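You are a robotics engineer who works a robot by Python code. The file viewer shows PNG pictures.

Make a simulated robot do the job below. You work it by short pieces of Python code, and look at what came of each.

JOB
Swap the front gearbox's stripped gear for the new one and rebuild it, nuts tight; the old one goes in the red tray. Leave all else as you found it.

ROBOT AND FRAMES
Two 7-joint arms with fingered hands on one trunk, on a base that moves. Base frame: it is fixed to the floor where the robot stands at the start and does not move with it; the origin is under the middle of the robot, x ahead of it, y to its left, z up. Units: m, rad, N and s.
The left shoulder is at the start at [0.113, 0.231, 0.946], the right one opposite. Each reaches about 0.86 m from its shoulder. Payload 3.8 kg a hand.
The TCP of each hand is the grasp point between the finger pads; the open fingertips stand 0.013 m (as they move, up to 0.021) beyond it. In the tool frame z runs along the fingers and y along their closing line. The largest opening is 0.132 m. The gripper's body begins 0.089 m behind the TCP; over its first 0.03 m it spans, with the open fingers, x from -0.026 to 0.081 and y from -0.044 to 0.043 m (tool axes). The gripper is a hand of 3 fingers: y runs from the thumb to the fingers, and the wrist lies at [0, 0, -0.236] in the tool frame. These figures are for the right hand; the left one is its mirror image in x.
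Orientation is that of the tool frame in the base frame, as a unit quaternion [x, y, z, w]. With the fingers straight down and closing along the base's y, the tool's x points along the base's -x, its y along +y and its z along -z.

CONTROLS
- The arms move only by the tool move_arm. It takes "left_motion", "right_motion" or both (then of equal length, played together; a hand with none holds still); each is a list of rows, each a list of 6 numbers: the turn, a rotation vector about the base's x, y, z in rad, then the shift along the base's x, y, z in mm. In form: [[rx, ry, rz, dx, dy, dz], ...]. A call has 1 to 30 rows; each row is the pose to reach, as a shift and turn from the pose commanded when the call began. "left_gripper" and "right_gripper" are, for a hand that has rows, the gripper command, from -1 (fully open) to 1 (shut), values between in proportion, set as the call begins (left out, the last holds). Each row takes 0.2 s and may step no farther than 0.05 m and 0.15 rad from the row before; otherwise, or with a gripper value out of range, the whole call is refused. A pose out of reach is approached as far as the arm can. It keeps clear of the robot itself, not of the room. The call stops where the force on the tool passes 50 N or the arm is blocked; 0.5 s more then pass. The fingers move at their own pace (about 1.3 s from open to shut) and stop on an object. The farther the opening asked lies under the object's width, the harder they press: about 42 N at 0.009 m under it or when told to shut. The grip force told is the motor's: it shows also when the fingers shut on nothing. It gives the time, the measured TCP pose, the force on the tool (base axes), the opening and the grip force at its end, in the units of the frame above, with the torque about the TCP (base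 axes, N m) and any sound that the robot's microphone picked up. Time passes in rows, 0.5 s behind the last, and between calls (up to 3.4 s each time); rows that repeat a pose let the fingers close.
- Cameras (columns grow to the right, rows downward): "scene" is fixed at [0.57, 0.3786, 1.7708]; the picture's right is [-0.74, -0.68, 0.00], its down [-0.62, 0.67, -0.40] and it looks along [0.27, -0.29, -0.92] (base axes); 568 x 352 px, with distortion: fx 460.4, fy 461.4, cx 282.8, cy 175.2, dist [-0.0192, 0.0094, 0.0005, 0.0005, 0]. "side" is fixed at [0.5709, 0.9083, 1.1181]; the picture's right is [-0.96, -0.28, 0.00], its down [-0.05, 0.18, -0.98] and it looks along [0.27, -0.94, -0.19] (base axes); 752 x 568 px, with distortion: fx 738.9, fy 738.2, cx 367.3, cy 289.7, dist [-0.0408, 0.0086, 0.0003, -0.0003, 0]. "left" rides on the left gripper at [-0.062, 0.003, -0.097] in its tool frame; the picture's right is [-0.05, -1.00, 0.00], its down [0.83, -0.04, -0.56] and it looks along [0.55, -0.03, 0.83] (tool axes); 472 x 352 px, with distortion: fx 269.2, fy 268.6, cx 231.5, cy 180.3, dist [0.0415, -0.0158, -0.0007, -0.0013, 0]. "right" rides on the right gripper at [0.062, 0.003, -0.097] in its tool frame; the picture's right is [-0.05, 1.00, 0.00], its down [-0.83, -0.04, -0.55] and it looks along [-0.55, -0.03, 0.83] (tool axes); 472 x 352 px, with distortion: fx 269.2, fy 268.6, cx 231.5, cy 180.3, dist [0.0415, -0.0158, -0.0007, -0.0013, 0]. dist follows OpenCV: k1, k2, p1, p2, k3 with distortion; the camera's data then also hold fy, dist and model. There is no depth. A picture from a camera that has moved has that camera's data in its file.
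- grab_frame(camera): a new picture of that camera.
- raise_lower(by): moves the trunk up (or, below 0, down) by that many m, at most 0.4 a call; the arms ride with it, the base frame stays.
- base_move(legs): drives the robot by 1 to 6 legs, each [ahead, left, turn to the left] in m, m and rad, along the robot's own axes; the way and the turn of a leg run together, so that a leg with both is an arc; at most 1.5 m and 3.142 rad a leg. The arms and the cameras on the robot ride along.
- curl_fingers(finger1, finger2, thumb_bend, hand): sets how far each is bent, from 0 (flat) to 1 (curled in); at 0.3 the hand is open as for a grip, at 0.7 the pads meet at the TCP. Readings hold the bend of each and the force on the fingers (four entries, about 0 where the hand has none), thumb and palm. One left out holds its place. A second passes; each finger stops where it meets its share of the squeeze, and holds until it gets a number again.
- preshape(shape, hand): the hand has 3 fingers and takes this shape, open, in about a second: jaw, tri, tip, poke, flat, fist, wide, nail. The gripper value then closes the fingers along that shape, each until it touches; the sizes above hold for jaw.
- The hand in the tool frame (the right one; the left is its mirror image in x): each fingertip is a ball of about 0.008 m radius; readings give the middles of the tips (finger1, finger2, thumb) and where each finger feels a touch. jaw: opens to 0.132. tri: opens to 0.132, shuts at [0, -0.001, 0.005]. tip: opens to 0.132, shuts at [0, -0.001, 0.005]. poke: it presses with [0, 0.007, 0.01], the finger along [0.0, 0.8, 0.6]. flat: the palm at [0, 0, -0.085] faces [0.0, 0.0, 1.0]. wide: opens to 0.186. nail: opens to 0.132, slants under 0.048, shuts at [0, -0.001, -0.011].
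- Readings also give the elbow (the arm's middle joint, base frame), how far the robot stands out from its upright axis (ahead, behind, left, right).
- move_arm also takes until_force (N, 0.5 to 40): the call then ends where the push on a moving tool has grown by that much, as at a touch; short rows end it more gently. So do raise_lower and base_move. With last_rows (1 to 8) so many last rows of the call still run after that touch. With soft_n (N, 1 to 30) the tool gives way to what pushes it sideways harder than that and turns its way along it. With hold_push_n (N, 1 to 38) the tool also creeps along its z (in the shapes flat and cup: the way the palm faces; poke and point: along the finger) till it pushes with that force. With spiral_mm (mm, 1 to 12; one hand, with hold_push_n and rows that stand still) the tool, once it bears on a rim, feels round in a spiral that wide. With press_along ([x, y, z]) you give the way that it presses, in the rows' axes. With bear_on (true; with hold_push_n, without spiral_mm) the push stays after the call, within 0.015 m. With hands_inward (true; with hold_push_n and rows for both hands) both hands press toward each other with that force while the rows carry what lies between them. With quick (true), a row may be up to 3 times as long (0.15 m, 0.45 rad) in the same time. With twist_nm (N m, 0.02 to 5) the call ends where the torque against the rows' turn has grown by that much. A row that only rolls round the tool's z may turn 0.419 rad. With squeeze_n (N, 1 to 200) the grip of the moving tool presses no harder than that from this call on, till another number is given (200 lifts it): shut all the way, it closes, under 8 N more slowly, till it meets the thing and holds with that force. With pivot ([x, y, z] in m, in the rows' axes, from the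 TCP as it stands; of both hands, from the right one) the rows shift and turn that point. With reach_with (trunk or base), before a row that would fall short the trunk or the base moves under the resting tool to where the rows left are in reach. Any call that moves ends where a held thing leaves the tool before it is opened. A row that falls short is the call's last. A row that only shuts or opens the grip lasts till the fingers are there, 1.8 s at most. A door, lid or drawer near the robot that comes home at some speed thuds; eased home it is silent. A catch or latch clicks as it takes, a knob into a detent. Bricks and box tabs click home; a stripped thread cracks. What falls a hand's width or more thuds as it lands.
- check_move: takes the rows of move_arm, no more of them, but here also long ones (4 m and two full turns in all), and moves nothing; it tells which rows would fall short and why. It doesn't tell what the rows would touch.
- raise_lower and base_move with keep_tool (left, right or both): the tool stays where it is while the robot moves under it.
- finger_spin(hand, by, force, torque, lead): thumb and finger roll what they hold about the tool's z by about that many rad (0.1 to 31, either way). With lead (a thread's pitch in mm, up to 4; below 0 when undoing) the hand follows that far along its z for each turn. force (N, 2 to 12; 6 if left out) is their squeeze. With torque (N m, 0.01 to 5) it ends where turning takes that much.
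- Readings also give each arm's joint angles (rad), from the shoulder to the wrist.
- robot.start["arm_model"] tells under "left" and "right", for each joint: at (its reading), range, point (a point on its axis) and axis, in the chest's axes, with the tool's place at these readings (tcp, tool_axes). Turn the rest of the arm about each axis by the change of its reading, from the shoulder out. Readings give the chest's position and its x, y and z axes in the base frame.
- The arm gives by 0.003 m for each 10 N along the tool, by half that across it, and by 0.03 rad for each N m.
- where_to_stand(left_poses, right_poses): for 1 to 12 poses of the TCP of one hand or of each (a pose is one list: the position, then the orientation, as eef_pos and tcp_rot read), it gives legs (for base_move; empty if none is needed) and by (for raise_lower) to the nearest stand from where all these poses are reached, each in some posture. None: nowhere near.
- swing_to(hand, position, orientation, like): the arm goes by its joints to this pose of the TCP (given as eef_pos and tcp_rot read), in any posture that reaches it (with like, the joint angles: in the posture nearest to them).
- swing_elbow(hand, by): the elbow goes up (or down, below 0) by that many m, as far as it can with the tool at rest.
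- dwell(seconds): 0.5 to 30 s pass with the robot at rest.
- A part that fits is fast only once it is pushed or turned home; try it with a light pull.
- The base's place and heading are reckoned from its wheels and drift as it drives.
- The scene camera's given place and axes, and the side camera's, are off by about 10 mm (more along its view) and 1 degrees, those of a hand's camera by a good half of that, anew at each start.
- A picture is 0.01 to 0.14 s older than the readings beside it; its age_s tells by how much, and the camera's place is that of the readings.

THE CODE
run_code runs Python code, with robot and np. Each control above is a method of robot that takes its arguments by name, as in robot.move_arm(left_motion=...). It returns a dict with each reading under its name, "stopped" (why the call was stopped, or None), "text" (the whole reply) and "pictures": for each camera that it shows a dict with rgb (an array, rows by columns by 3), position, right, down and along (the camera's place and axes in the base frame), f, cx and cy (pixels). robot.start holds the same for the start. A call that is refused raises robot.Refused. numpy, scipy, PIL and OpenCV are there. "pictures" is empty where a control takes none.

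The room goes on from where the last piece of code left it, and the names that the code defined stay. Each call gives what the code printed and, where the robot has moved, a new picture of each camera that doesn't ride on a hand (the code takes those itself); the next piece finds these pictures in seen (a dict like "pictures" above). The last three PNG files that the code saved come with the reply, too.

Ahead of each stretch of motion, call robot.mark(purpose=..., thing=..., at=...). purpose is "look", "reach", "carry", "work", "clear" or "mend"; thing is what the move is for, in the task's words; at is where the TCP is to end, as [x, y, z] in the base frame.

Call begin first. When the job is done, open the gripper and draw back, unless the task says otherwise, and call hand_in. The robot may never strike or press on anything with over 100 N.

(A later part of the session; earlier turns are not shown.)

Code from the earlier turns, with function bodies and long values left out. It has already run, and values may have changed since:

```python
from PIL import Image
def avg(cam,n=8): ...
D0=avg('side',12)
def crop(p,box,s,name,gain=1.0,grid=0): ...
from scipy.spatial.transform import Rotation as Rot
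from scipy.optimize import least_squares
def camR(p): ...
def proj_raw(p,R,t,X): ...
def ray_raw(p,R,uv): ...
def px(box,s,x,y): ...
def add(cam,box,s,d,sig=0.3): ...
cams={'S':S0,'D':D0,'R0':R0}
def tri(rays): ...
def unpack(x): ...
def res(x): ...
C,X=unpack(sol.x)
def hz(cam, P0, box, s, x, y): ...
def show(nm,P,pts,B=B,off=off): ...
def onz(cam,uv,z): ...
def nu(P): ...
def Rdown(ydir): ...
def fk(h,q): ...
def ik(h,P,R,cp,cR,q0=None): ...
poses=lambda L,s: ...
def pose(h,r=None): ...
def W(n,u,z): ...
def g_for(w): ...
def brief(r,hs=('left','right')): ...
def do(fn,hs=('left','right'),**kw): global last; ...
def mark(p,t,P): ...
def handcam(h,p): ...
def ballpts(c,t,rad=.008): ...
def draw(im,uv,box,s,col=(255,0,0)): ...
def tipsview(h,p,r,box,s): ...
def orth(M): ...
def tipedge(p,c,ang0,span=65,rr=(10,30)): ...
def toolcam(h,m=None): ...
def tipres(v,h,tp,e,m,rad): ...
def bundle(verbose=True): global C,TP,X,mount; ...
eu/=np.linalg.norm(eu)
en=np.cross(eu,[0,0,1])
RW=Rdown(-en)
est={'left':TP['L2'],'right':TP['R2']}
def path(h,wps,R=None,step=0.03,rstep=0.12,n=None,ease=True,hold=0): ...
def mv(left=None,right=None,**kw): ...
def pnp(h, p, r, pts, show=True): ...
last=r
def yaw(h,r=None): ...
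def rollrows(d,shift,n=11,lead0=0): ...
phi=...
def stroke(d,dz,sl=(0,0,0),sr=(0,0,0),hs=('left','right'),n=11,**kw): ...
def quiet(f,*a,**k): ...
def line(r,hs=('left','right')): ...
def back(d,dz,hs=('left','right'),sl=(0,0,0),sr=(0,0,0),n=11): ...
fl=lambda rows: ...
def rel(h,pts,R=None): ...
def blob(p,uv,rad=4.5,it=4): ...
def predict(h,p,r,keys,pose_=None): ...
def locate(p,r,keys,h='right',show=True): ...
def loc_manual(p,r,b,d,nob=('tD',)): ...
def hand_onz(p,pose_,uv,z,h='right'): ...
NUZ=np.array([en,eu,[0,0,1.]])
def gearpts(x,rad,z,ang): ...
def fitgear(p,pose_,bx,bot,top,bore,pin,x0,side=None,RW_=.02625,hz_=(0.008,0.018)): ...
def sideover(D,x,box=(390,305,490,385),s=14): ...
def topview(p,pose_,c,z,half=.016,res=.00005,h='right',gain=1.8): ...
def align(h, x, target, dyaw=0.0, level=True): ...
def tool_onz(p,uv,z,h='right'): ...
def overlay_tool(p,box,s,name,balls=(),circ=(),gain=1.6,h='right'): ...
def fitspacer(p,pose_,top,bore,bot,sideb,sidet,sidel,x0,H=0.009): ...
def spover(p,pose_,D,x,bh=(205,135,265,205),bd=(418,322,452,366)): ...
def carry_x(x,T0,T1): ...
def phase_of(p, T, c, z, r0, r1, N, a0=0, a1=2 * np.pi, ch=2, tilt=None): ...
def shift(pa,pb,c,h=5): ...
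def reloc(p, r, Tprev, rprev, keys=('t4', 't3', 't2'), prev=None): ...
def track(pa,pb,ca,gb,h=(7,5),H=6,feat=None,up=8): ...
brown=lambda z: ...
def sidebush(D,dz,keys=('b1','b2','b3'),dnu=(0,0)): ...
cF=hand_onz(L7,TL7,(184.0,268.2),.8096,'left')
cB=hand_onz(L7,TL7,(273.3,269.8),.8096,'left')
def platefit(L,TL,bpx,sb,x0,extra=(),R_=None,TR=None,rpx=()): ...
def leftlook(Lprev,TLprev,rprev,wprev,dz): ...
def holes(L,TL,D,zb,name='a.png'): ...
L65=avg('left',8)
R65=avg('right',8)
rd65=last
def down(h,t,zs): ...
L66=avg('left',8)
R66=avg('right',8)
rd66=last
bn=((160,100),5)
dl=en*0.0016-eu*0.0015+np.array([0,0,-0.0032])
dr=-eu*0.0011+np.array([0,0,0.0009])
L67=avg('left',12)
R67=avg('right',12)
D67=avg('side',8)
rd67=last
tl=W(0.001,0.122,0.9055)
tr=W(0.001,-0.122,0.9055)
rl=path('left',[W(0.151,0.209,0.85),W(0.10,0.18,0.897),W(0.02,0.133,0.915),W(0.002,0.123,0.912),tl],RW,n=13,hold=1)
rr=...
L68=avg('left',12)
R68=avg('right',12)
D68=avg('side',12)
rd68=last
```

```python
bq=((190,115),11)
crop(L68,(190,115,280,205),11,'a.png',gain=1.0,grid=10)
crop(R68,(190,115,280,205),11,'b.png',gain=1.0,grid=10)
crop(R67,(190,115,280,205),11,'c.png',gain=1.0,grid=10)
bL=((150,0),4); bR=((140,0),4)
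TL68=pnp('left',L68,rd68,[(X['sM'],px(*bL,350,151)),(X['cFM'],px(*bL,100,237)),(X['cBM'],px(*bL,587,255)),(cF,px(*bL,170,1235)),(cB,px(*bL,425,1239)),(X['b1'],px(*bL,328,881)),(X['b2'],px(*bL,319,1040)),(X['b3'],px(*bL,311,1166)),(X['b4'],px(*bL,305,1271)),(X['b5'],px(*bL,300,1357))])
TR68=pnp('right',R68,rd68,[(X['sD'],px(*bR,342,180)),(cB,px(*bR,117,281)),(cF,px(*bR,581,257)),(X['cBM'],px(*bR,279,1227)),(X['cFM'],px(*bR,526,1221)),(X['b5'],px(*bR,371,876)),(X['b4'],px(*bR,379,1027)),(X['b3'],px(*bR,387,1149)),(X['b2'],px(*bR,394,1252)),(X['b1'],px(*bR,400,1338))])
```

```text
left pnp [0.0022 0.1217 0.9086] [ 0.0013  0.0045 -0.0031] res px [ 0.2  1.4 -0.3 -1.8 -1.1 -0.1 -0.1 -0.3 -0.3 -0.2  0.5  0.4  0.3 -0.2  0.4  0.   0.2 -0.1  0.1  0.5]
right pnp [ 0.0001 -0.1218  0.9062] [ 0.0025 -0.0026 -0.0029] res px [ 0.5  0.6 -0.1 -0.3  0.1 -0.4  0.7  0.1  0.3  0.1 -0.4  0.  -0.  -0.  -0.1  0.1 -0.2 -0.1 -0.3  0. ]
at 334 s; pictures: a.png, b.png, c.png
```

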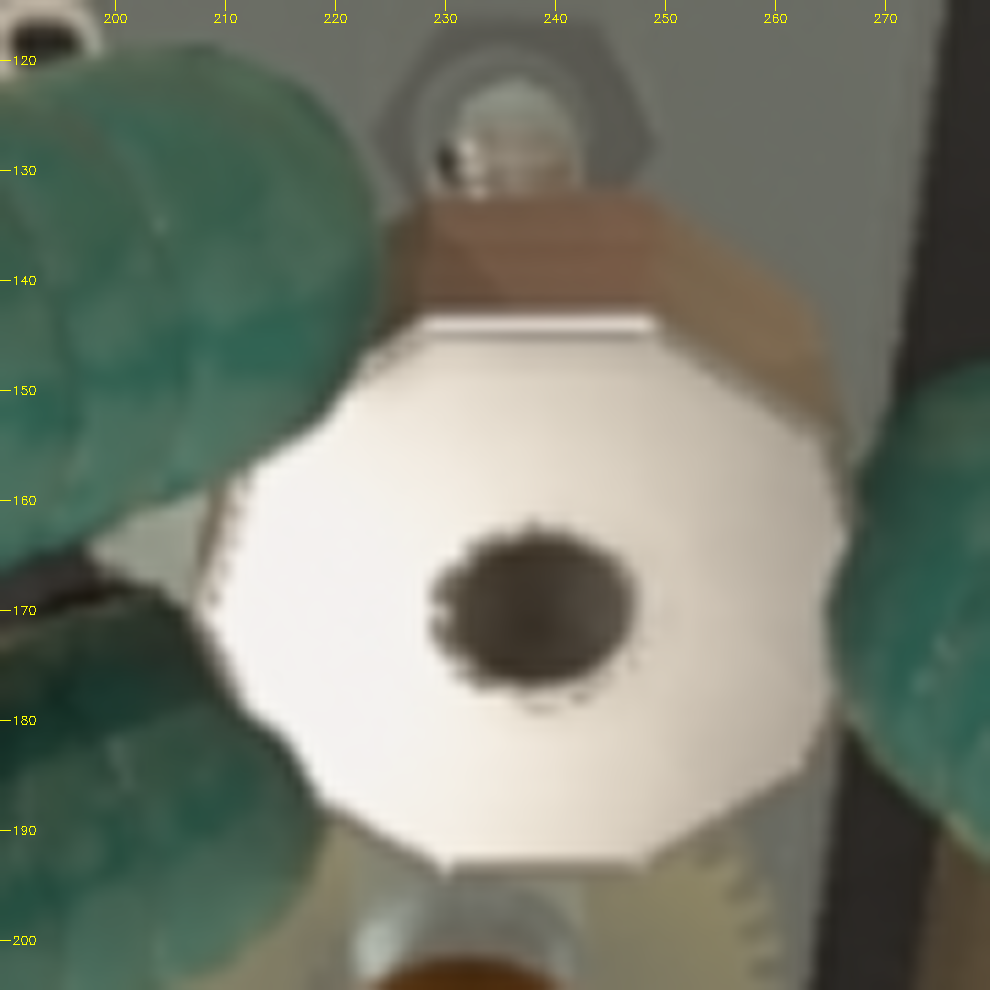

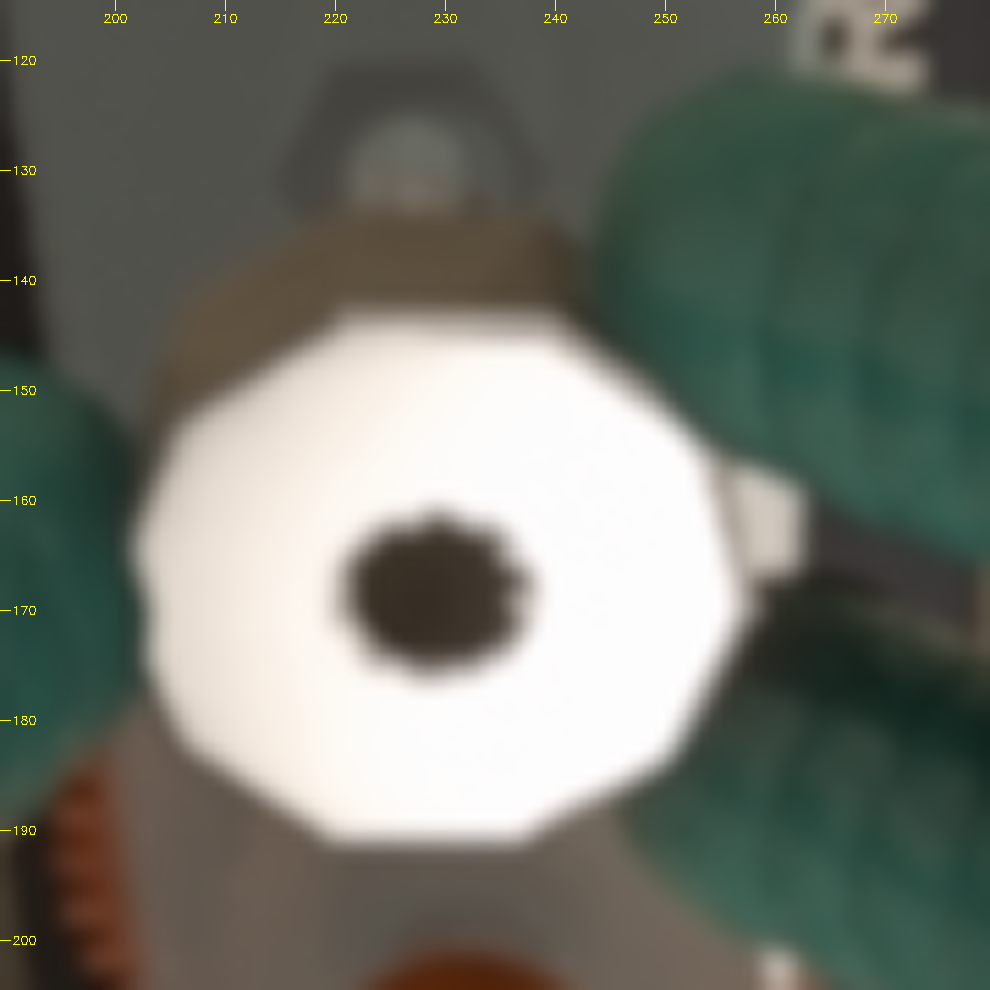

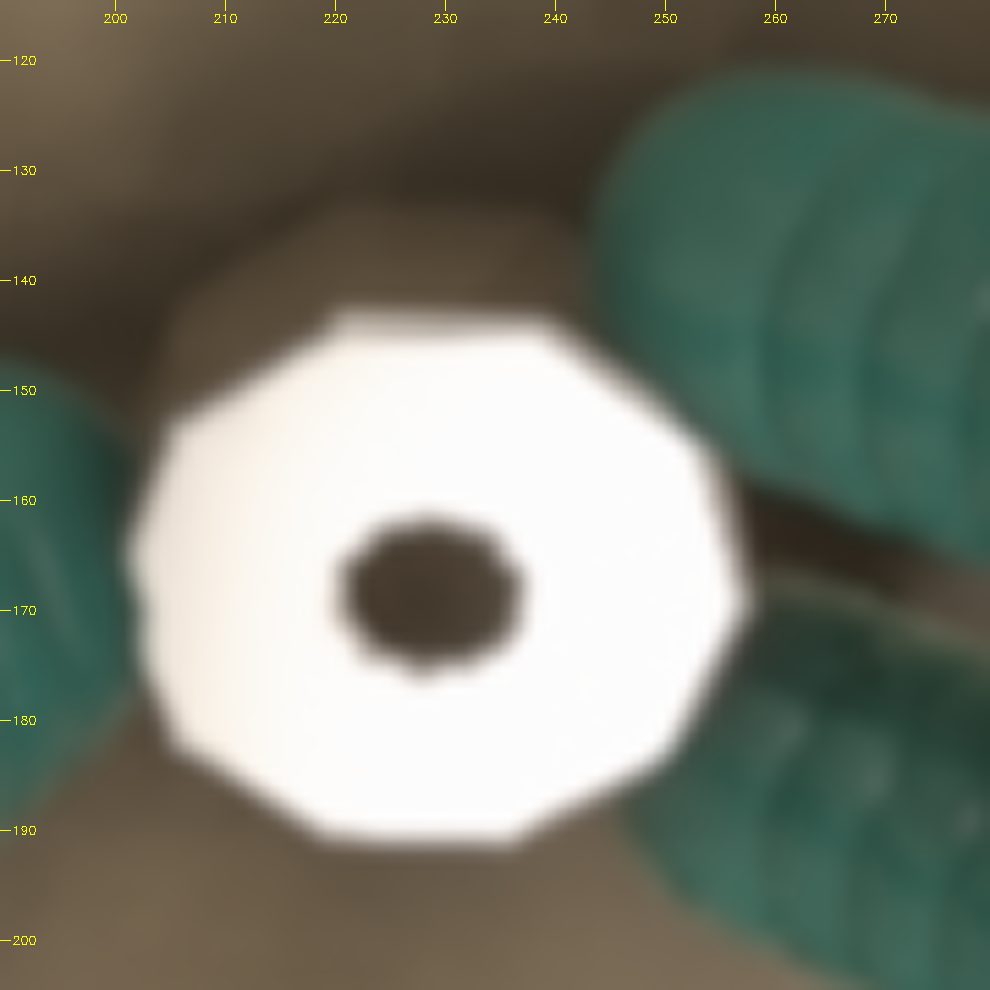

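```python
TL68=pnp('left',L68,rd68,[(X['sM'],px(*bL,350,151)),(W(0,.122,.865),px(*bq,514,141)),(W(0,.122,.865),px(*bq,514,141)),(cF,px(*bL,170,1235)),(cB,px(*bL,425,1239))]+[(X[k]-eu*.0003-en*.0002,px(*bL,*v)) for k,v in dict(b1=(328,881),b2=(319,1040),b3=(311,1166),b4=(305,1271),b5=(300,1357)).items()])
TR68=pnp('right',R68,rd68,[(X['sD'],px(*bR,342,180)),(W(0,-.122,.865),px(*bq,411,184)),(cB,px(*bR,117,281)),(cF,px(*bR,581,257)),(X['cBM'],px(*bR,279,1227)),(X['cFM'],px(*bR,526,1221))]+[(X[k]-eu*.0003-en*.0002,px(*bR,*v)) for k,v in dict(b5=(371,876),b4=(379,1027),b3=(387,1149),b2=(394,1252),b1=(400,1338)).items()])
def fitnut(h,p,T,top,bot,bore,x0,side=None,z=None,tilt0=False):
    P,R=T; Rc,tc=toolcam(h); Rk,tk=R@Rc,P+R@tc; cv=lambda L:np.array([px(*bq,*q) for q in L]); top,bot,bo=cv(top),cv(bot),cv([bore]); A=np.arange(10)*np.pi/5
    def near(pts,uv):
        q=proj_raw(p,Rk,tk,pts); j=np.argmin(np.linalg.norm(uv[:,None]-q[None],axis=2),1); return (q[j]-uv).ravel()
    def f(x):   # x[:3] is the centre of the top face
        r=[near(gearpts(x,x[6],-.0003,A+x[5]),top)/.4,near(gearpts(x,x[6],-x[7],A+x[5]),bot)/.5,near(gearpts(x,0,0,[0.]),bo)/.3,[(x[6]-.0128)/.0003,(x[7]-.0097)/.0004],x[3:5]/(.002 if tilt0 else .1)]
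        if side is not None: r.append((proj_raw(cams['D'],*C['D'],gearpts(x,0,0,[0.]))[0]-side)/[.5,.3])
        if z is not None: r.append([(x[2]-z)/.0001])
        return np.concatenate(r)
    s=min((least_squares(f,np.r_[x0,0,0,a,.0128,.0097],x_scale=[.001]*3+[.02]*3+[.001]*2) for a in (0,.2,.4)),key=lambda s:s.cost)
    sd=np.sqrt(np.diag(np.linalg.pinv(s.jac.T@s.jac)))
    print(h,'top',s.x[:3],'tilt',s.x[3:5],'r,h',s.x[6:],'cost',round(s.cost,1),len(s.fun),'sd',sd[:5],'\n    bottom',nu(gearpts(s.x,0,-.0142,[0.])[0]),'in tool',(R.T@(W(*s.x[:3])-P)*1000).round(1)); return s.x
T67=pose('right',rd67)
x67=fitnut('right',R67,T67,[(335,316),(553,320),(708,450),(753,602),(668,760),(520,845),(325,838),(175,742),(168,432)],[(325,205),(535,210),(178,310)],(431,592),(-.003,-.21,.8148),z=.8148)
xr=fitnut('right',R68,TR68,[(337,318),(556,320),(712,452),(757,603),(672,760),(524,843),(330,840),(182,745),(172,432)],[(318,212),(535,213),(185,305)],(436,592),(0,-.122,.905),side=(467.8,308.9))
xl=fitnut('left',L68,TL68,[(423,317),(657,316),(838,440),(803,768),(640,872),(446,875),(193,605)],[(428,197),(645,193),(812,305)],(533,610),(0,.122,.906),side=(360.2,348.9))
a=crop(D68,(335,335,385,390),15,None,gain=1.6); d=crop(D68,(441,292,491,347),15,None,gain=1.6); t=np.linspace(0,6.283,50)
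for im,bb,x in ((a,(335,335,385,390),xl),(d,(441,292,491,347),xr)):
    for rad,z in ((.0125,0),(.0125,-.0097),(.0035,0),(.006,-.0142)): draw(im,proj_raw(cams['D'],*C['D'],gearpts(x,rad,z,t)),bb,15,(255,255,0))
    draw(im,proj_raw(cams['D'],*C['D'],gearpts([0,np.sign(x[1])*.122,.8845,0,0],.0025,0,t)),bb,15,(255,0,255))
Image.fromarray(np.hstack([a,d])).save('a.png')
```

```text
left pnp [0.0022 0.1214 0.9084] [ 0.0002  0.0011 -0.004 ] res px [-0.2  0.8 -0.1 -0.6 -0.1 -0.6 -0.2 -0.4 -0.3 -0.5  0.2  0.6  0.1 -0.   0.3  0.1  0.1  0.   0.   0.5]
right pnp [-0.     -0.1219  0.9059] [ 0.0033 -0.0038 -0.0027] res px [ 0.4  0.7  0.1 -0.1 -0.3 -0.3  0.1 -0.4  0.6  0.1  0.3  0.1 -0.4 -0.1  0.  -0.  -0.1  0.1 -0.1 -0.1 -0.3  0. ]
right top [-0.0037 -0.211   0.8148] tilt [-0.023  -0.0366] r,h [0.0129 0.0099] cost 18.0 31 sd [0.0001 0.0001 0.0001 0.0132 0.0123] 
    bottom [-0.0032 -0.2113  0.8006] in tool [0.1 1.4 0.3]
right top [-0.0016 -0.1219  0.9056] tilt [-0.0182 -0.0357] r,h [0.0129 0.01  ] cost 27.1 32 sd [0.0001 0.0002 0.0004 0.0132 0.0123] 
    bottom [-0.0011 -0.1221  0.8914] in tool [0.  1.5 0.3]
left top [0.0001 0.1206 0.9062] tilt [ 0.0241 -0.0262] r,h [0.0129 0.0098] cost 15.5 28 sd [0.0001 0.0002 0.0004 0.0132 0.0123] 
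    bottom [0.0005 0.121  0.892 ] in tool [0.8 2.1 2.2]
at 334 s; pictures: a.png
```

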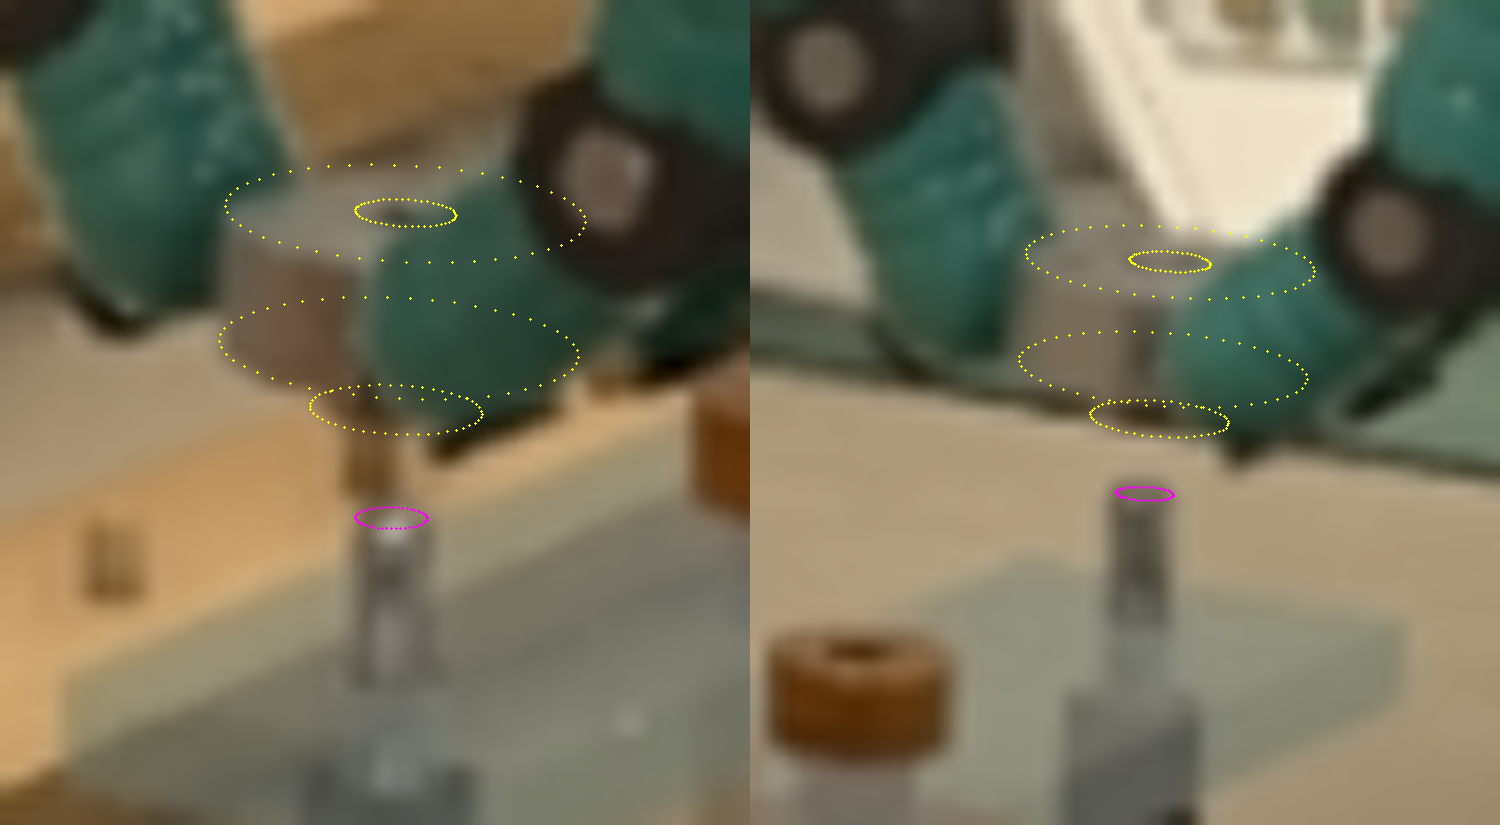

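```python
est['left']=TL68; est['right']=TR68
for x in (xl,xr): x[3:5]*=0.4
def nutbottom(x): return nu(gearpts(x,0,-.0142,[0.])[0])
def corr(h,x,u,z):
    bt=nutbottom(x); return W(0,u,z)-W(*bt)
dl=corr('left',xl,.122,.8868); dr=corr('right',xr,-.122,.8868); print(NUZ@dl,NUZ@dr)
mark('carry','nuts',est['left'][0]+dl)
r=mv(left=path('left',[est['left'][0]+dl],n=3,hold=1),right=path('right',[est['right'][0]+dr],n=3,hold=1))
def retrack(h,p0,T0,r0,p1,r1,marks):
    Rc,tc=toolcam(h); P0,R0=T0; Pr0,Rr0=pose(h,r0); Pr1,Rr1=pose(h,r1); P1=P0+Pr1-Pr0; R1=Rr1@Rr0.T@R0; w=[]
    for Q,hh in marks:
        a=proj_raw(p0,R0@Rc,P0+R0@tc,Q[None])[0]; g=proj_raw(p1,R1@Rc,P1+R1@tc,Q[None])[0]
        try: q,s_=track(p0,p1,a,g,h=hh,H=4)
        except Exception as e: continue
        print(round(float(s_),2),end=' ')
        if s_>.88: w.append((Q,q))
    return pnp(h,p1,r1,w)
mkL=[(X['sM'],(11,11)),(X['cFM'],(6,6)),(X['cBM'],(6,6)),(W(.0193,.136,.873),(5,5)),(X['b1'],(9,8)),(X['b2'],(8,7)),(X['b3'],(7,6)),(X['b4'],(6,5))]
mkR=[(X['sD'],(11,11)),(cB,(6,6)),(cF,(6,6)),(W(.0193,-.136,.873),(5,5)),(X['b5'],(9,8)),(X['b4'],(8,7)),(X['b3'],(7,6)),(X['b2'],(6,5))]
L69=avg('left',12); R69=avg('right',12); D69=avg('side',12); rd69=last
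TL69=retrack('left',L68,TL68,rd68,L69,rd69,mkL); TR69=retrack('right',R68,TR68,rd68,R69,rd69,mkR)
xl2=carry_x(xl,TL68,TL69); xr2=carry_x(xr,TR68,TR69); print(nutbottom(xl2),nutbottom(xr2))
def nutside(D,xl,xr,name='a.png'):
    a=crop(D,(335,340,385,395),15,None,gain=1.6); d=crop(D,(441,295,491,350),15,None,gain=1.6); t=np.linspace(0,6.283,50)
    for im,bb,x in ((a,(335,340,385,395),xl),(d,(441,295,491,350),xr)):
        for rad,z in ((.0125,0),(.0125,-.0097),(.0035,0),(.006,-.0142)): draw(im,proj_raw(cams['D'],*C['D'],gearpts(x,rad,z,t)),bb,15,(255,255,0))
    Image.fromarray(np.hstack([a,d])).save(name)
nutside(D69,xl2,xr2)
```

```text
[-0.0002  0.0013 -0.0052] [ 0.0014 -0.     -0.0046]
t 334.7 stopped: None
  left nuz [0.0025 0.1226 0.9013] rot [ 0.002 -0.001 -0.006] F [ 0.1  0.1 -0.4] M [ 0.01 -0.02  0.04] open 0.0187 grip 7.0 ff [3.1, 2.9, 0.0, 0.0, 5.5, 0.0] tips [[-0.0117, 0.0162, 0.0056], [0.0118, 0.0179, 0.0045], [0.0006, -0.0171, 0.0038]]
  right nuz [ 0.0015 -0.1223  0.9006] rot [-0.    -0.007 -0.003] F [ 0.4  0.1 -0.8] M [-0.01 -0.03 -0.01] open 0.0167 grip 6.2 ff [3.7, 2.7, 0.0, 0.0, 6.3, 0.0] tips [[0.0115, 0.0165, 0.0065], [-0.0119, 0.0158, 0.0047], [-0.0001, -0.0177, 0.0051]]
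  extra {'left_touch': [[-0.0081, 0.0104, 0.0045], [0.0081, 0.0136, 0.0046], [-0.0003, -0.0103, 0.0043]], 'right_touch': [[0.0079, 0.0112, 0.0051], [-0.0075, 0.0118, 0.005], [-0.0009, -0.0104, 0.0039]], "left joints allow a turn about the tool's z of": [4.363, -1.745], "right joints allow a turn about the tool's z of": [4.887, -1.222]}
  est left [0.002  0.1227 0.9032]
  est right [ 0.0014 -0.1219  0.9013]
0.96 0.99 0.99 0.84 0.97 0.97 0.97 0.97 left pnp [0.0015 0.1217 0.9016] [ 0.0018 -0.0007 -0.004 ] res px [ 0.   0.1  0.1 -0.1 -0.2 -0.   0.2 -0.  -0.  -0.  -0.   0.1 -0.   0.1]
0.99 1.0 1.0 1.0 0.99 0.99 0.99 0.99 right pnp [ 0.0007 -0.1227  0.9013] [ 0.0026 -0.0058 -0.0034] res px [ 0.   0.1  0.2  0.3 -0.  -0.4 -0.  -0.1 -0.1 -0.1 -0.   0.  -0.1 -0.   0.   0.2]
[-0.0004  0.1212  0.8852] [-0.0007 -0.1228  0.8867]
at 335 s; pictures: scene, side, a.png
```

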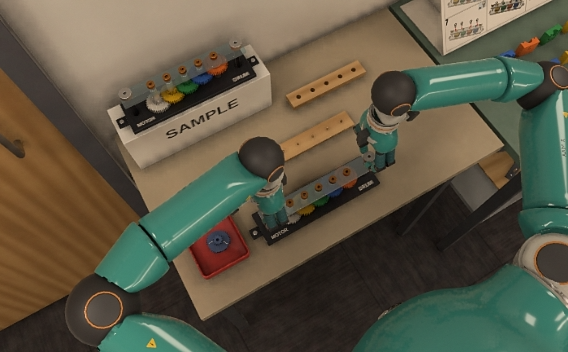

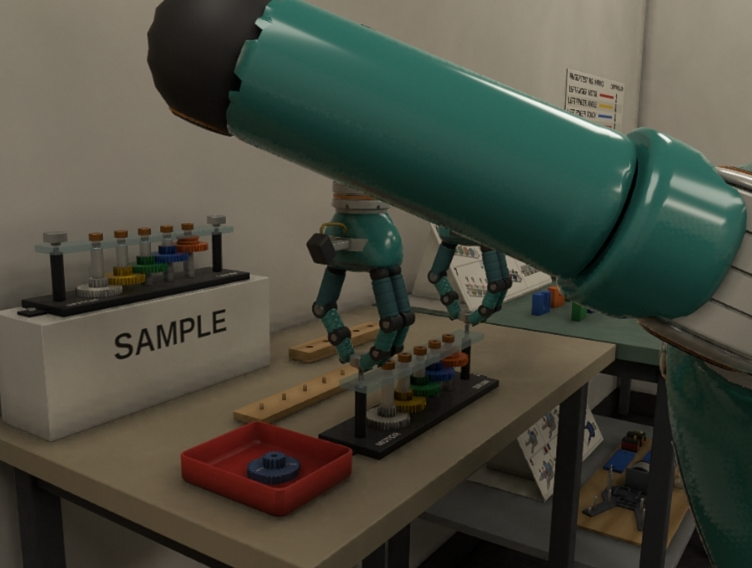

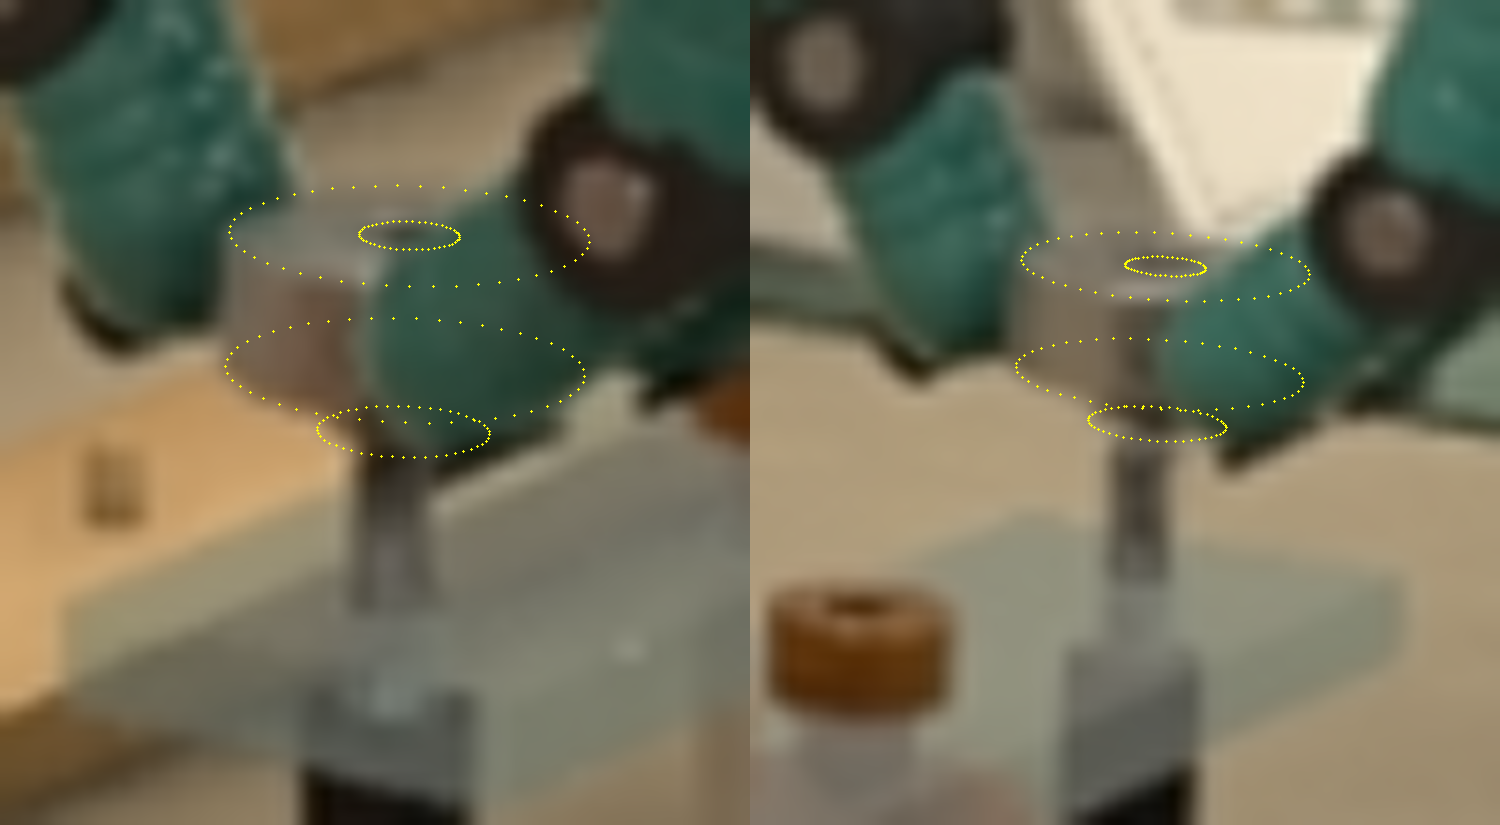

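```python
est['left']=TL69; est['right']=TR69
cl=en*0.0003+eu*0.0008; cr=en*0.0006+eu*0.0008
zl=(0,0,.001,.002,.0035,.005,.007); zr=(0,.0008,.002,.0035,.005,.0067,.0085)
mark('carry','nuts',W(0.001,.122,.8935))
r=mv(left=rel('left',[TL69[0]+cl+[0,0,-z] for z in zl]),right=rel('right',[TR69[0]+cr+[0,0,-z] for z in zr]),until_force=3)
L70=avg('left',12); R70=avg('right',12); D70=avg('side',12); rd70=last
TL70=retrack('left',L69,TL69,rd69,L70,rd70,mkL); TR70=retrack('right',R69,TR69,rd69,R70,rd70,mkR)
xl3=carry_x(xl,TL68,TL70); xr3=carry_x(xr,TR68,TR70); print(nutbottom(xl3),nutbottom(xr3))
nutside(D70,xl3,xr3)
Image.fromarray(np.hstack([crop(L70,(190,115,280,205),8,None),crop(R70,(190,115,280,205),8,None)])).save('b.png')
```

```text
t 336.5 stopped: None
  left nuz [0.0012 0.123  0.8931] rot [ 0.002 -0.001 -0.006] F [ 1.4 -1.9 -0.9] M [ 0.   -0.01  0.04] open 0.0187 grip 6.5 ff [2.3, 3.4, 0.0, 0.0, 5.9, 0.1] tips [[-0.0122, 0.0156, 0.0038], [0.0118, 0.0164, 0.0053], [0.0006, -0.0171, 0.0038]]
  right nuz [ 0.0022 -0.1224  0.8925] rot [-0.    -0.007 -0.006] F [-0.6  0.2 -0.1] M [-0.03 -0.02 -0.01] open 0.0167 grip 7.2 ff [3.9, 2.9, 0.0, 0.0, 6.3, 0.1] tips [[0.0115, 0.0165, 0.0065], [-0.0119, 0.0158, 0.0047], [-0.0001, -0.0177, 0.0051]]
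  extra {'left_touch': [[-0.0084, 0.0105, 0.0035], [0.0077, 0.0128, 0.0049], [-0.0003, -0.0105, 0.0036]], 'right_touch': [[0.0079, 0.0115, 0.0066], [-0.0076, 0.0115, 0.0053], [-0.0015, -0.011, 0.0041]], "left joints allow a turn about the tool's z of": [4.363, -1.745], "right joints allow a turn about the tool's z of": [4.887, -1.222]}
  est left [0.0018 0.1225 0.8946]
  est right [ 0.0013 -0.1219  0.8928]
0.99 0.99 0.99 0.94 0.99 0.97 0.96 0.97 left pnp [0.0019 0.1232 0.8936] [-0.0008 -0.001  -0.0036] res px [ 0.2  0.  -0.   0.1  0.2  0.3 -0.4 -0.6  0.3  0.2 -0.   0.2  0.1  0.  -0.1 -0.2]
0.99 1.0 1.0 1.0 0.99 0.98 0.99 0.99 right pnp [ 0.001  -0.1221  0.893 ] [ 0.0016 -0.0053 -0.0043] res px [-0.  -0.   0.   0.   0.2  0.2 -0.3  0.1  0.1 -0.2  0.  -0.1  0.1  0.   0.1  0.1]
[-0.      0.1225  0.8773] [-0.0003 -0.1222  0.8784]
at 337 s; pictures: scene, side, a.png, b.png
```

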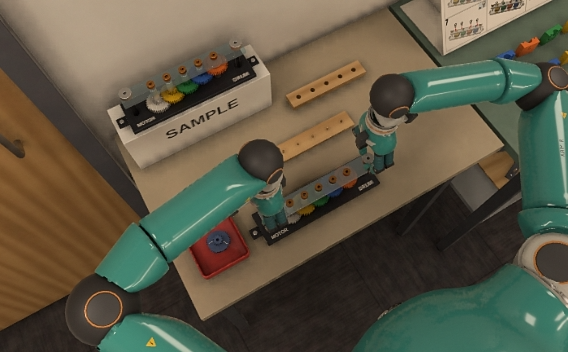

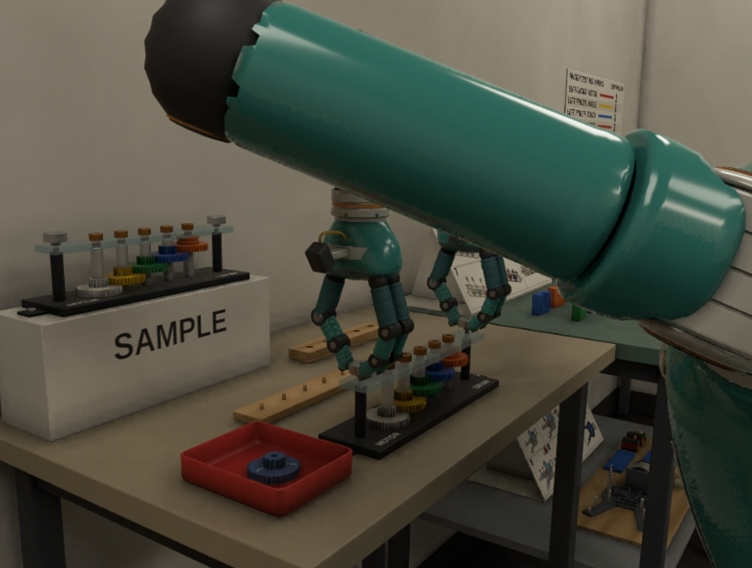

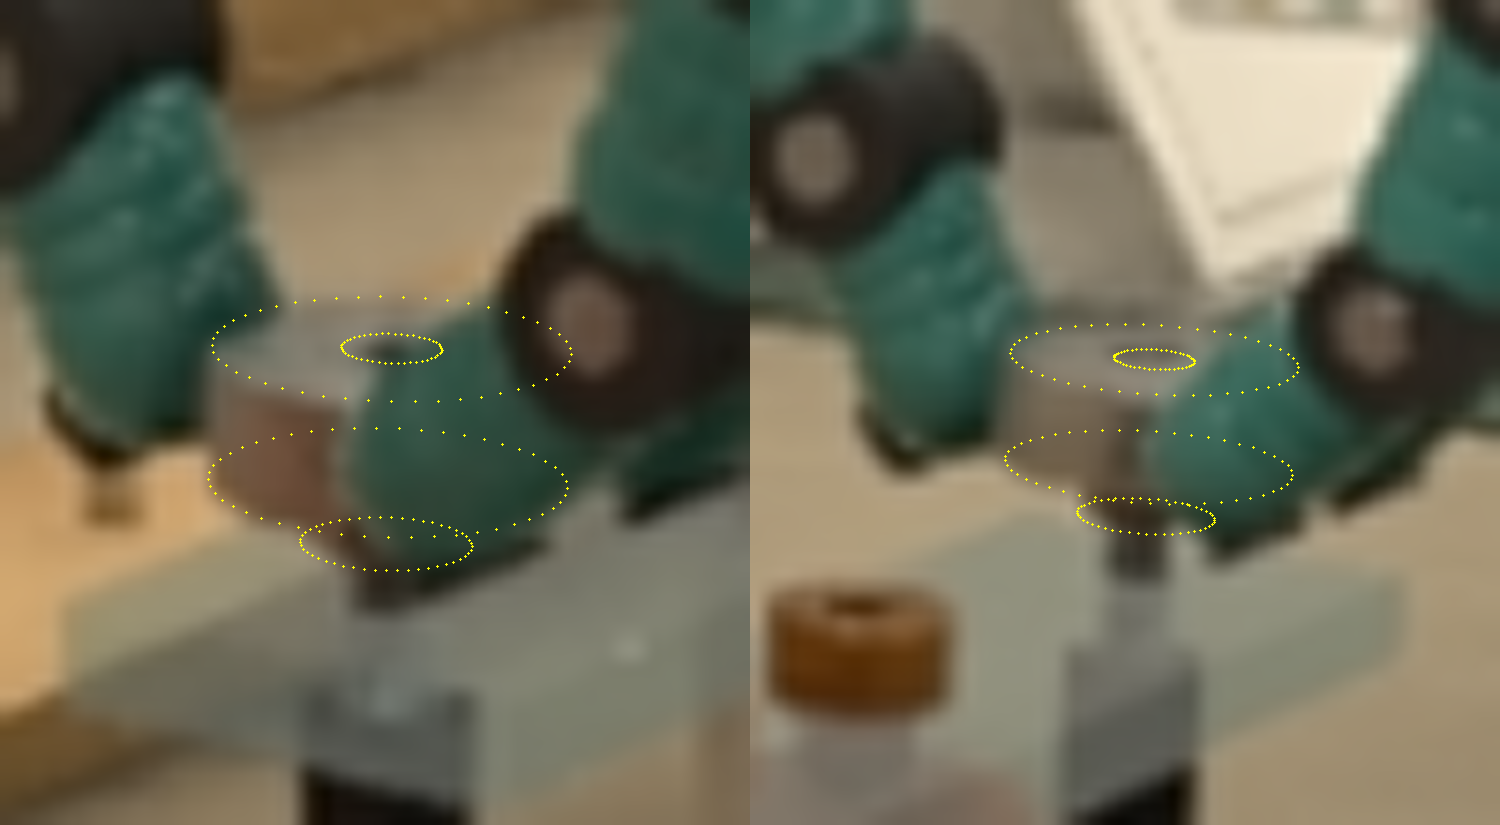

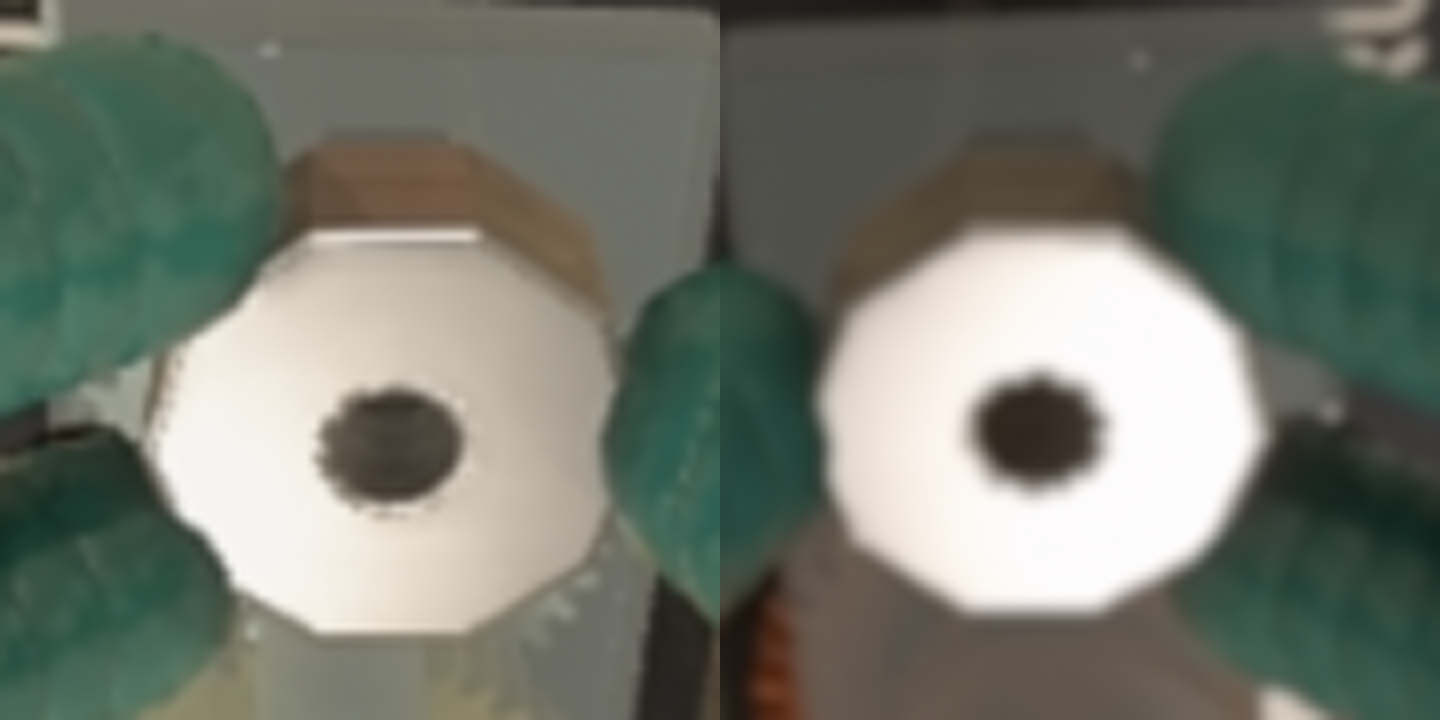

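```python
est['left']=TL70; est['right']=TR70
def turn_rows(h,d,n,axis_pt,hold=2,dz=0.):
    P0=est[h][0]; v=(axis_pt-P0)*[1,1,0]; rows=[[0.]*6]*hold
    for k in range(1,n+1):
        a=d*k/n; s=v-Rot.from_rotvec([0,0,a]).apply(v)
        rows.append([0.,0.,float(a),float(1000*s[0]),float(1000*s[1]),float(dz*k/n)])
    return rows
rl=turn_rows('left',-3.3,9,W(0,.122,.89),hold=3); rr=turn_rows('right',-3.7,9,W(0,-.122,.89),hold=3)
print(robot.check_move(left_motion=rl,right_motion=rr)['text'][:200])
mark('work','nuts',W(0,.122,.892))
try:
    r=mv(left=rl,right=rr,hold_push_n=2)
    phi['left']=yaw('left'); phi['right']=yaw('right'); print(phi)
    L71=avg('left',8); R71=avg('right',8); D71=avg('side',12); rd71=last
    Image.fromarray(np.hstack([crop(D71,(335,340,385,395),15,None,gain=1.6,grid=10),crop(D71,(441,295,491,350),15,None,gain=1.6,grid=10)])).save('a.png')
    Image.fromarray(np.hstack([crop(L71,(170,95,300,225),6,None),crop(R71,(170,95,300,225),6,None)])).save('b.png')
except robot.Refused as e: print('refused',e)
```

```text
every row is in reach
left fingertips at the last pose, as now bent (base frame): [[0.799, 0.173, 0.89], [0.811, 0.194, 0.889], [0.775, 0.199, 0.89]]
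right fingertips at the last pose, as now bent (ba
t 339.8 stopped: None
  left nuz [-0.002   0.1201  0.8925] rot [-0.006 -0.003  2.975] F [-0.4 -1.1  2.1] M [0.01 0.   0.02] open 0.0192 grip 7.1 ff [3.2, 3.8, 0.0, 0.0, 6.5, 0.0] tips [[-0.0122, 0.0156, 0.0038], [0.0118, 0.0164, 0.0053], [0.0006, -0.0171, 0.0038]]
  right nuz [-0.0009 -0.1218  0.8907] rot [0.007 0.005 2.578] F [ 0.1 -0.4  1. ] M [ 0.02 -0.   -0.01] open 0.0168 grip 7.1 ff [4.7, 3.6, 0.0, 0.0, 6.8, 0.0] tips [[0.0116, 0.0149, 0.0051], [-0.0119, 0.0158, 0.0047], [-0.0001, -0.0177, 0.0051]]
  extra {'left_touch': [[-0.0074, 0.0112, 0.004], [0.0082, 0.0128, 0.0042], [0.0007, -0.0108, 0.0036]], 'right_touch': [[0.008, 0.01, 0.005], [-0.0079, 0.0106, 0.0044], [0.0, -0.0107, 0.0037]], "left joints allow a turn about the tool's z of": [1.047, -5.236], "right joints allow a turn about the tool's z of": [1.047, -4.887]}
  est from reading
  est left [-0.002   0.1201  0.8925]
  est from reading
  est right [-0.0009 -0.1218  0.8907]
{'left': np.float64(2.97539084346256), 'right': np.float64(2.578401771141259)}
at 340 s; pictures: scene, side, a.png, b.png
```

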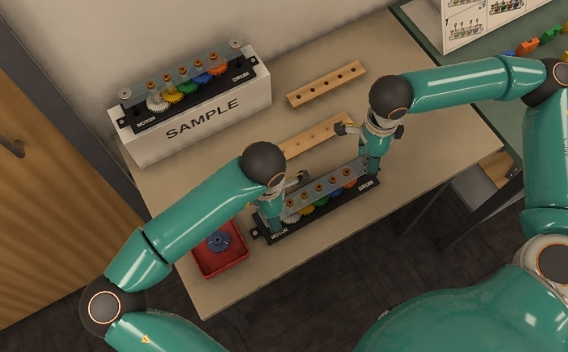

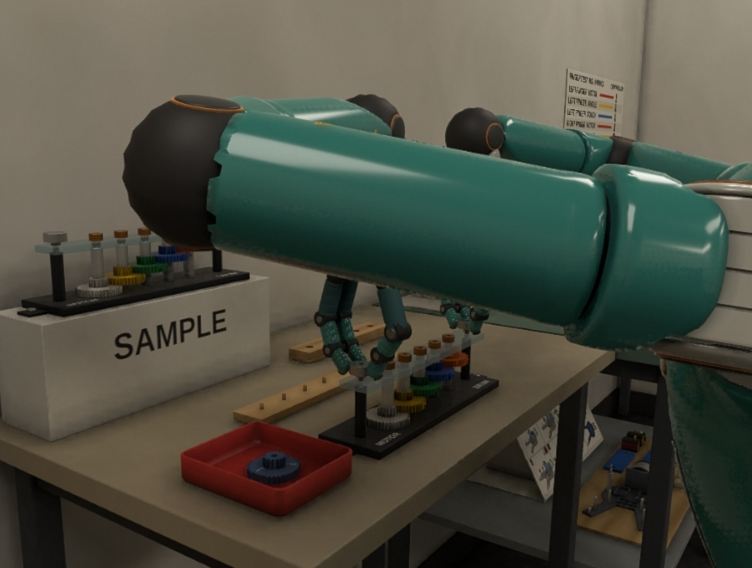

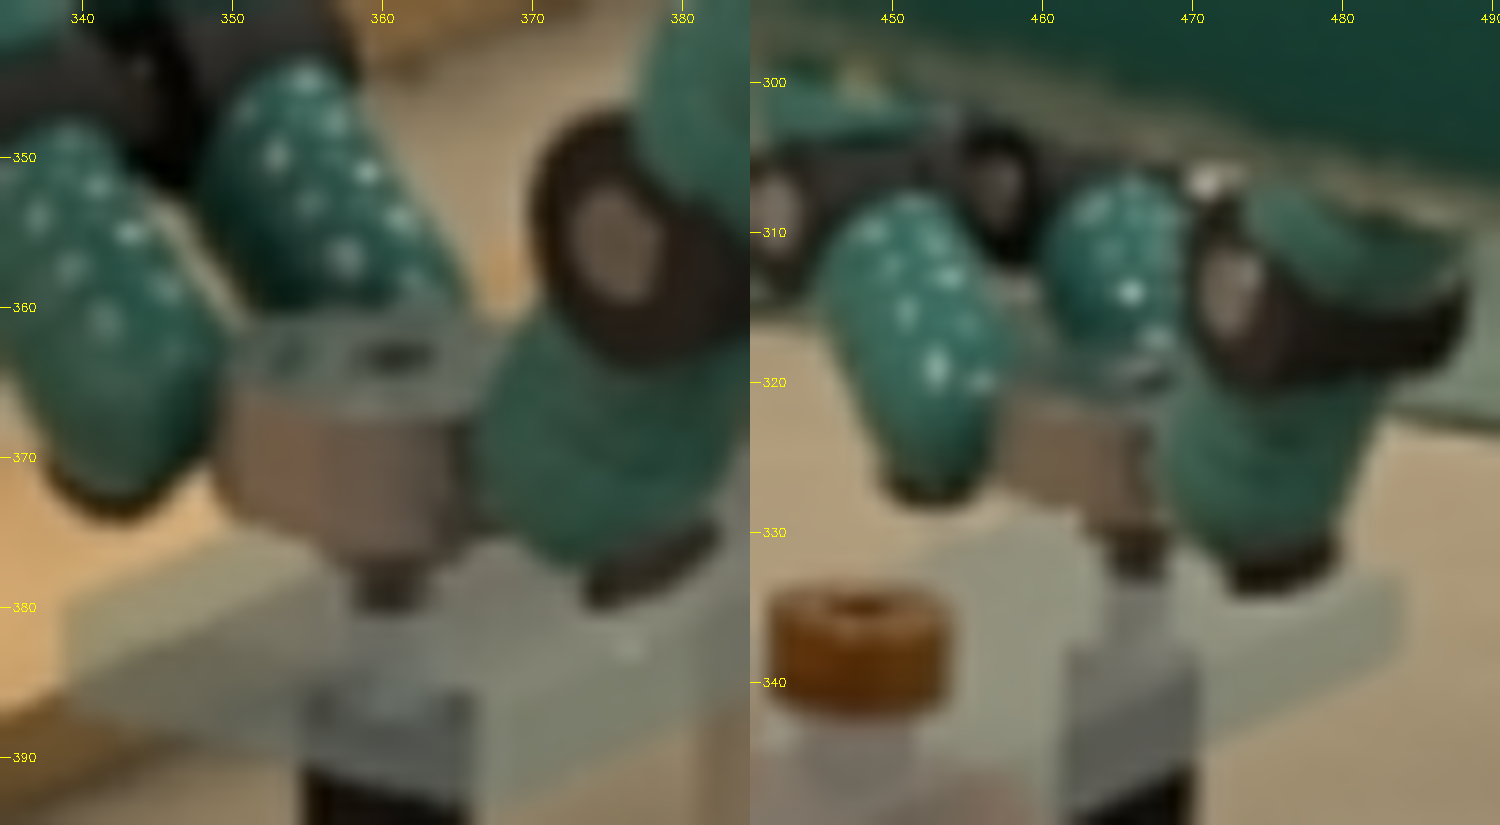

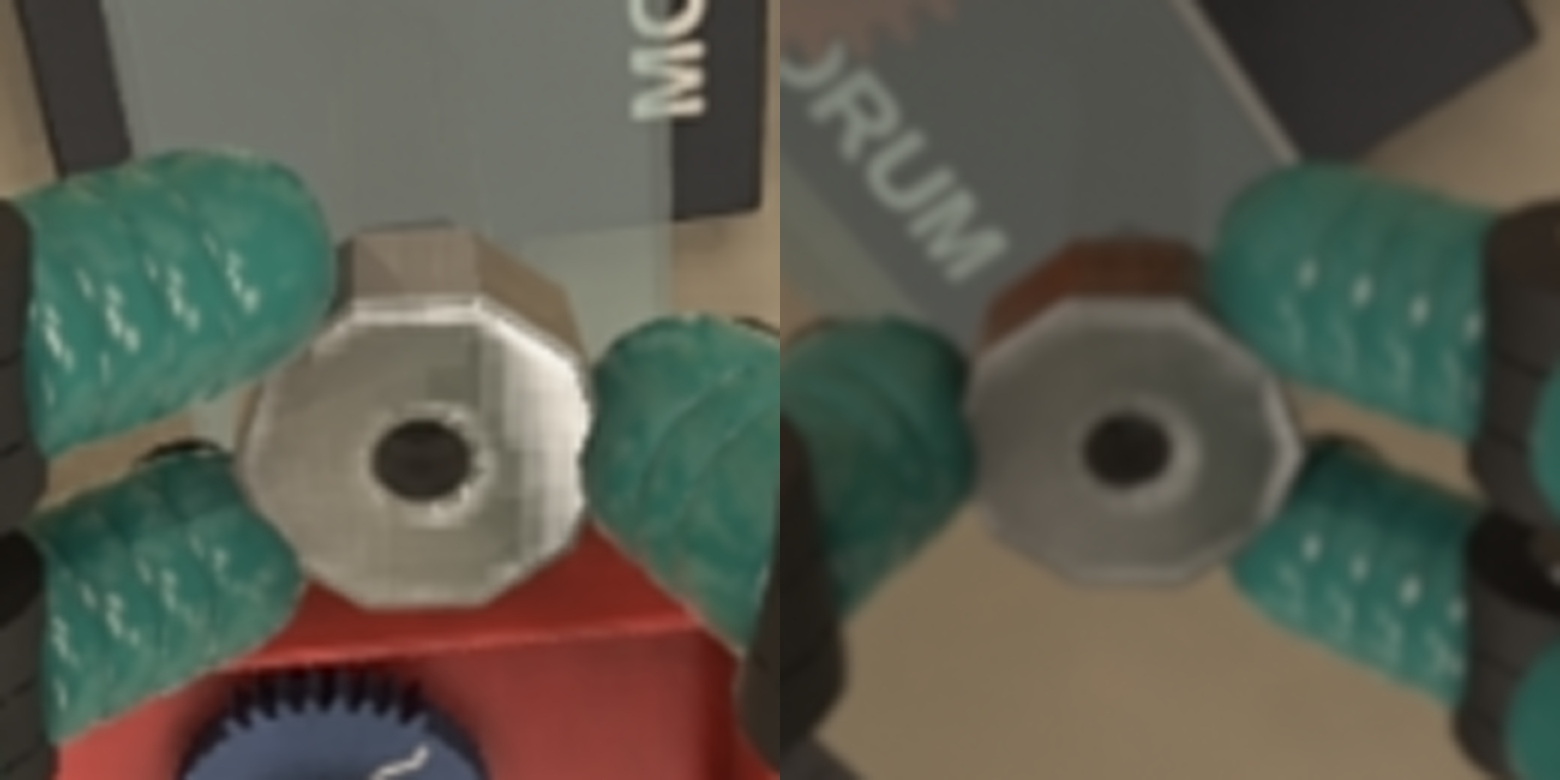

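```python
def zat(u,uv): return hz('D',W(0,u,.89),(0,0),1,uv[0],uv[1])
print(zat(.122,(360.6,363.2)),zat(-.122,(467,319.4)))
Image.fromarray(np.hstack([crop(D0,(335,340,385,395),15,None,gain=1.6,grid=10),crop(D0,(441,295,491,350),15,None,gain=1.6,grid=10)])).save('a.png')
print(rd71['left_elbow'],rd70['left_elbow'],rd71['right_elbow'],rd70['right_elbow'], rd71['chest position'], rd70['chest position'])
print(rd71['left_joint angles'],rd70['left_joint angles']); print(rd71['right_joint angles'],rd70['right_joint angles'])
phi['left']-=2*np.pi; phi['right']-=2*np.pi; print(phi)
```

```text
(np.float64(-0.1), np.float64(0.8909)) (np.float64(-0.0), np.float64(0.8913))
[0.8089, 0.485, 1.1012] [0.7911, 0.4881, 1.1646] [0.5373, -0.2762, 1.0862] [0.539, -0.2755, 1.072] [0.3786, 0.2246, 1.0352] [0.379, 0.2244, 1.0352]
[2.098, 1.042, -1.204, 1.976, -1.363, 1.656, -1.892] [2.391, 1.086, -1.587, 1.963, -1.227, 1.421, 1.328]
[2.004, 1.194, -1.124, 2.033, 1.78, -1.688, 1.89] [1.934, 1.171, -1.023, 2.033, 1.749, -1.745, -1.799]
{'left': np.float64(-3.307794463717026), 'right': np.float64(-3.7047835360383274)}
at 340 s; pictures: a.png
```

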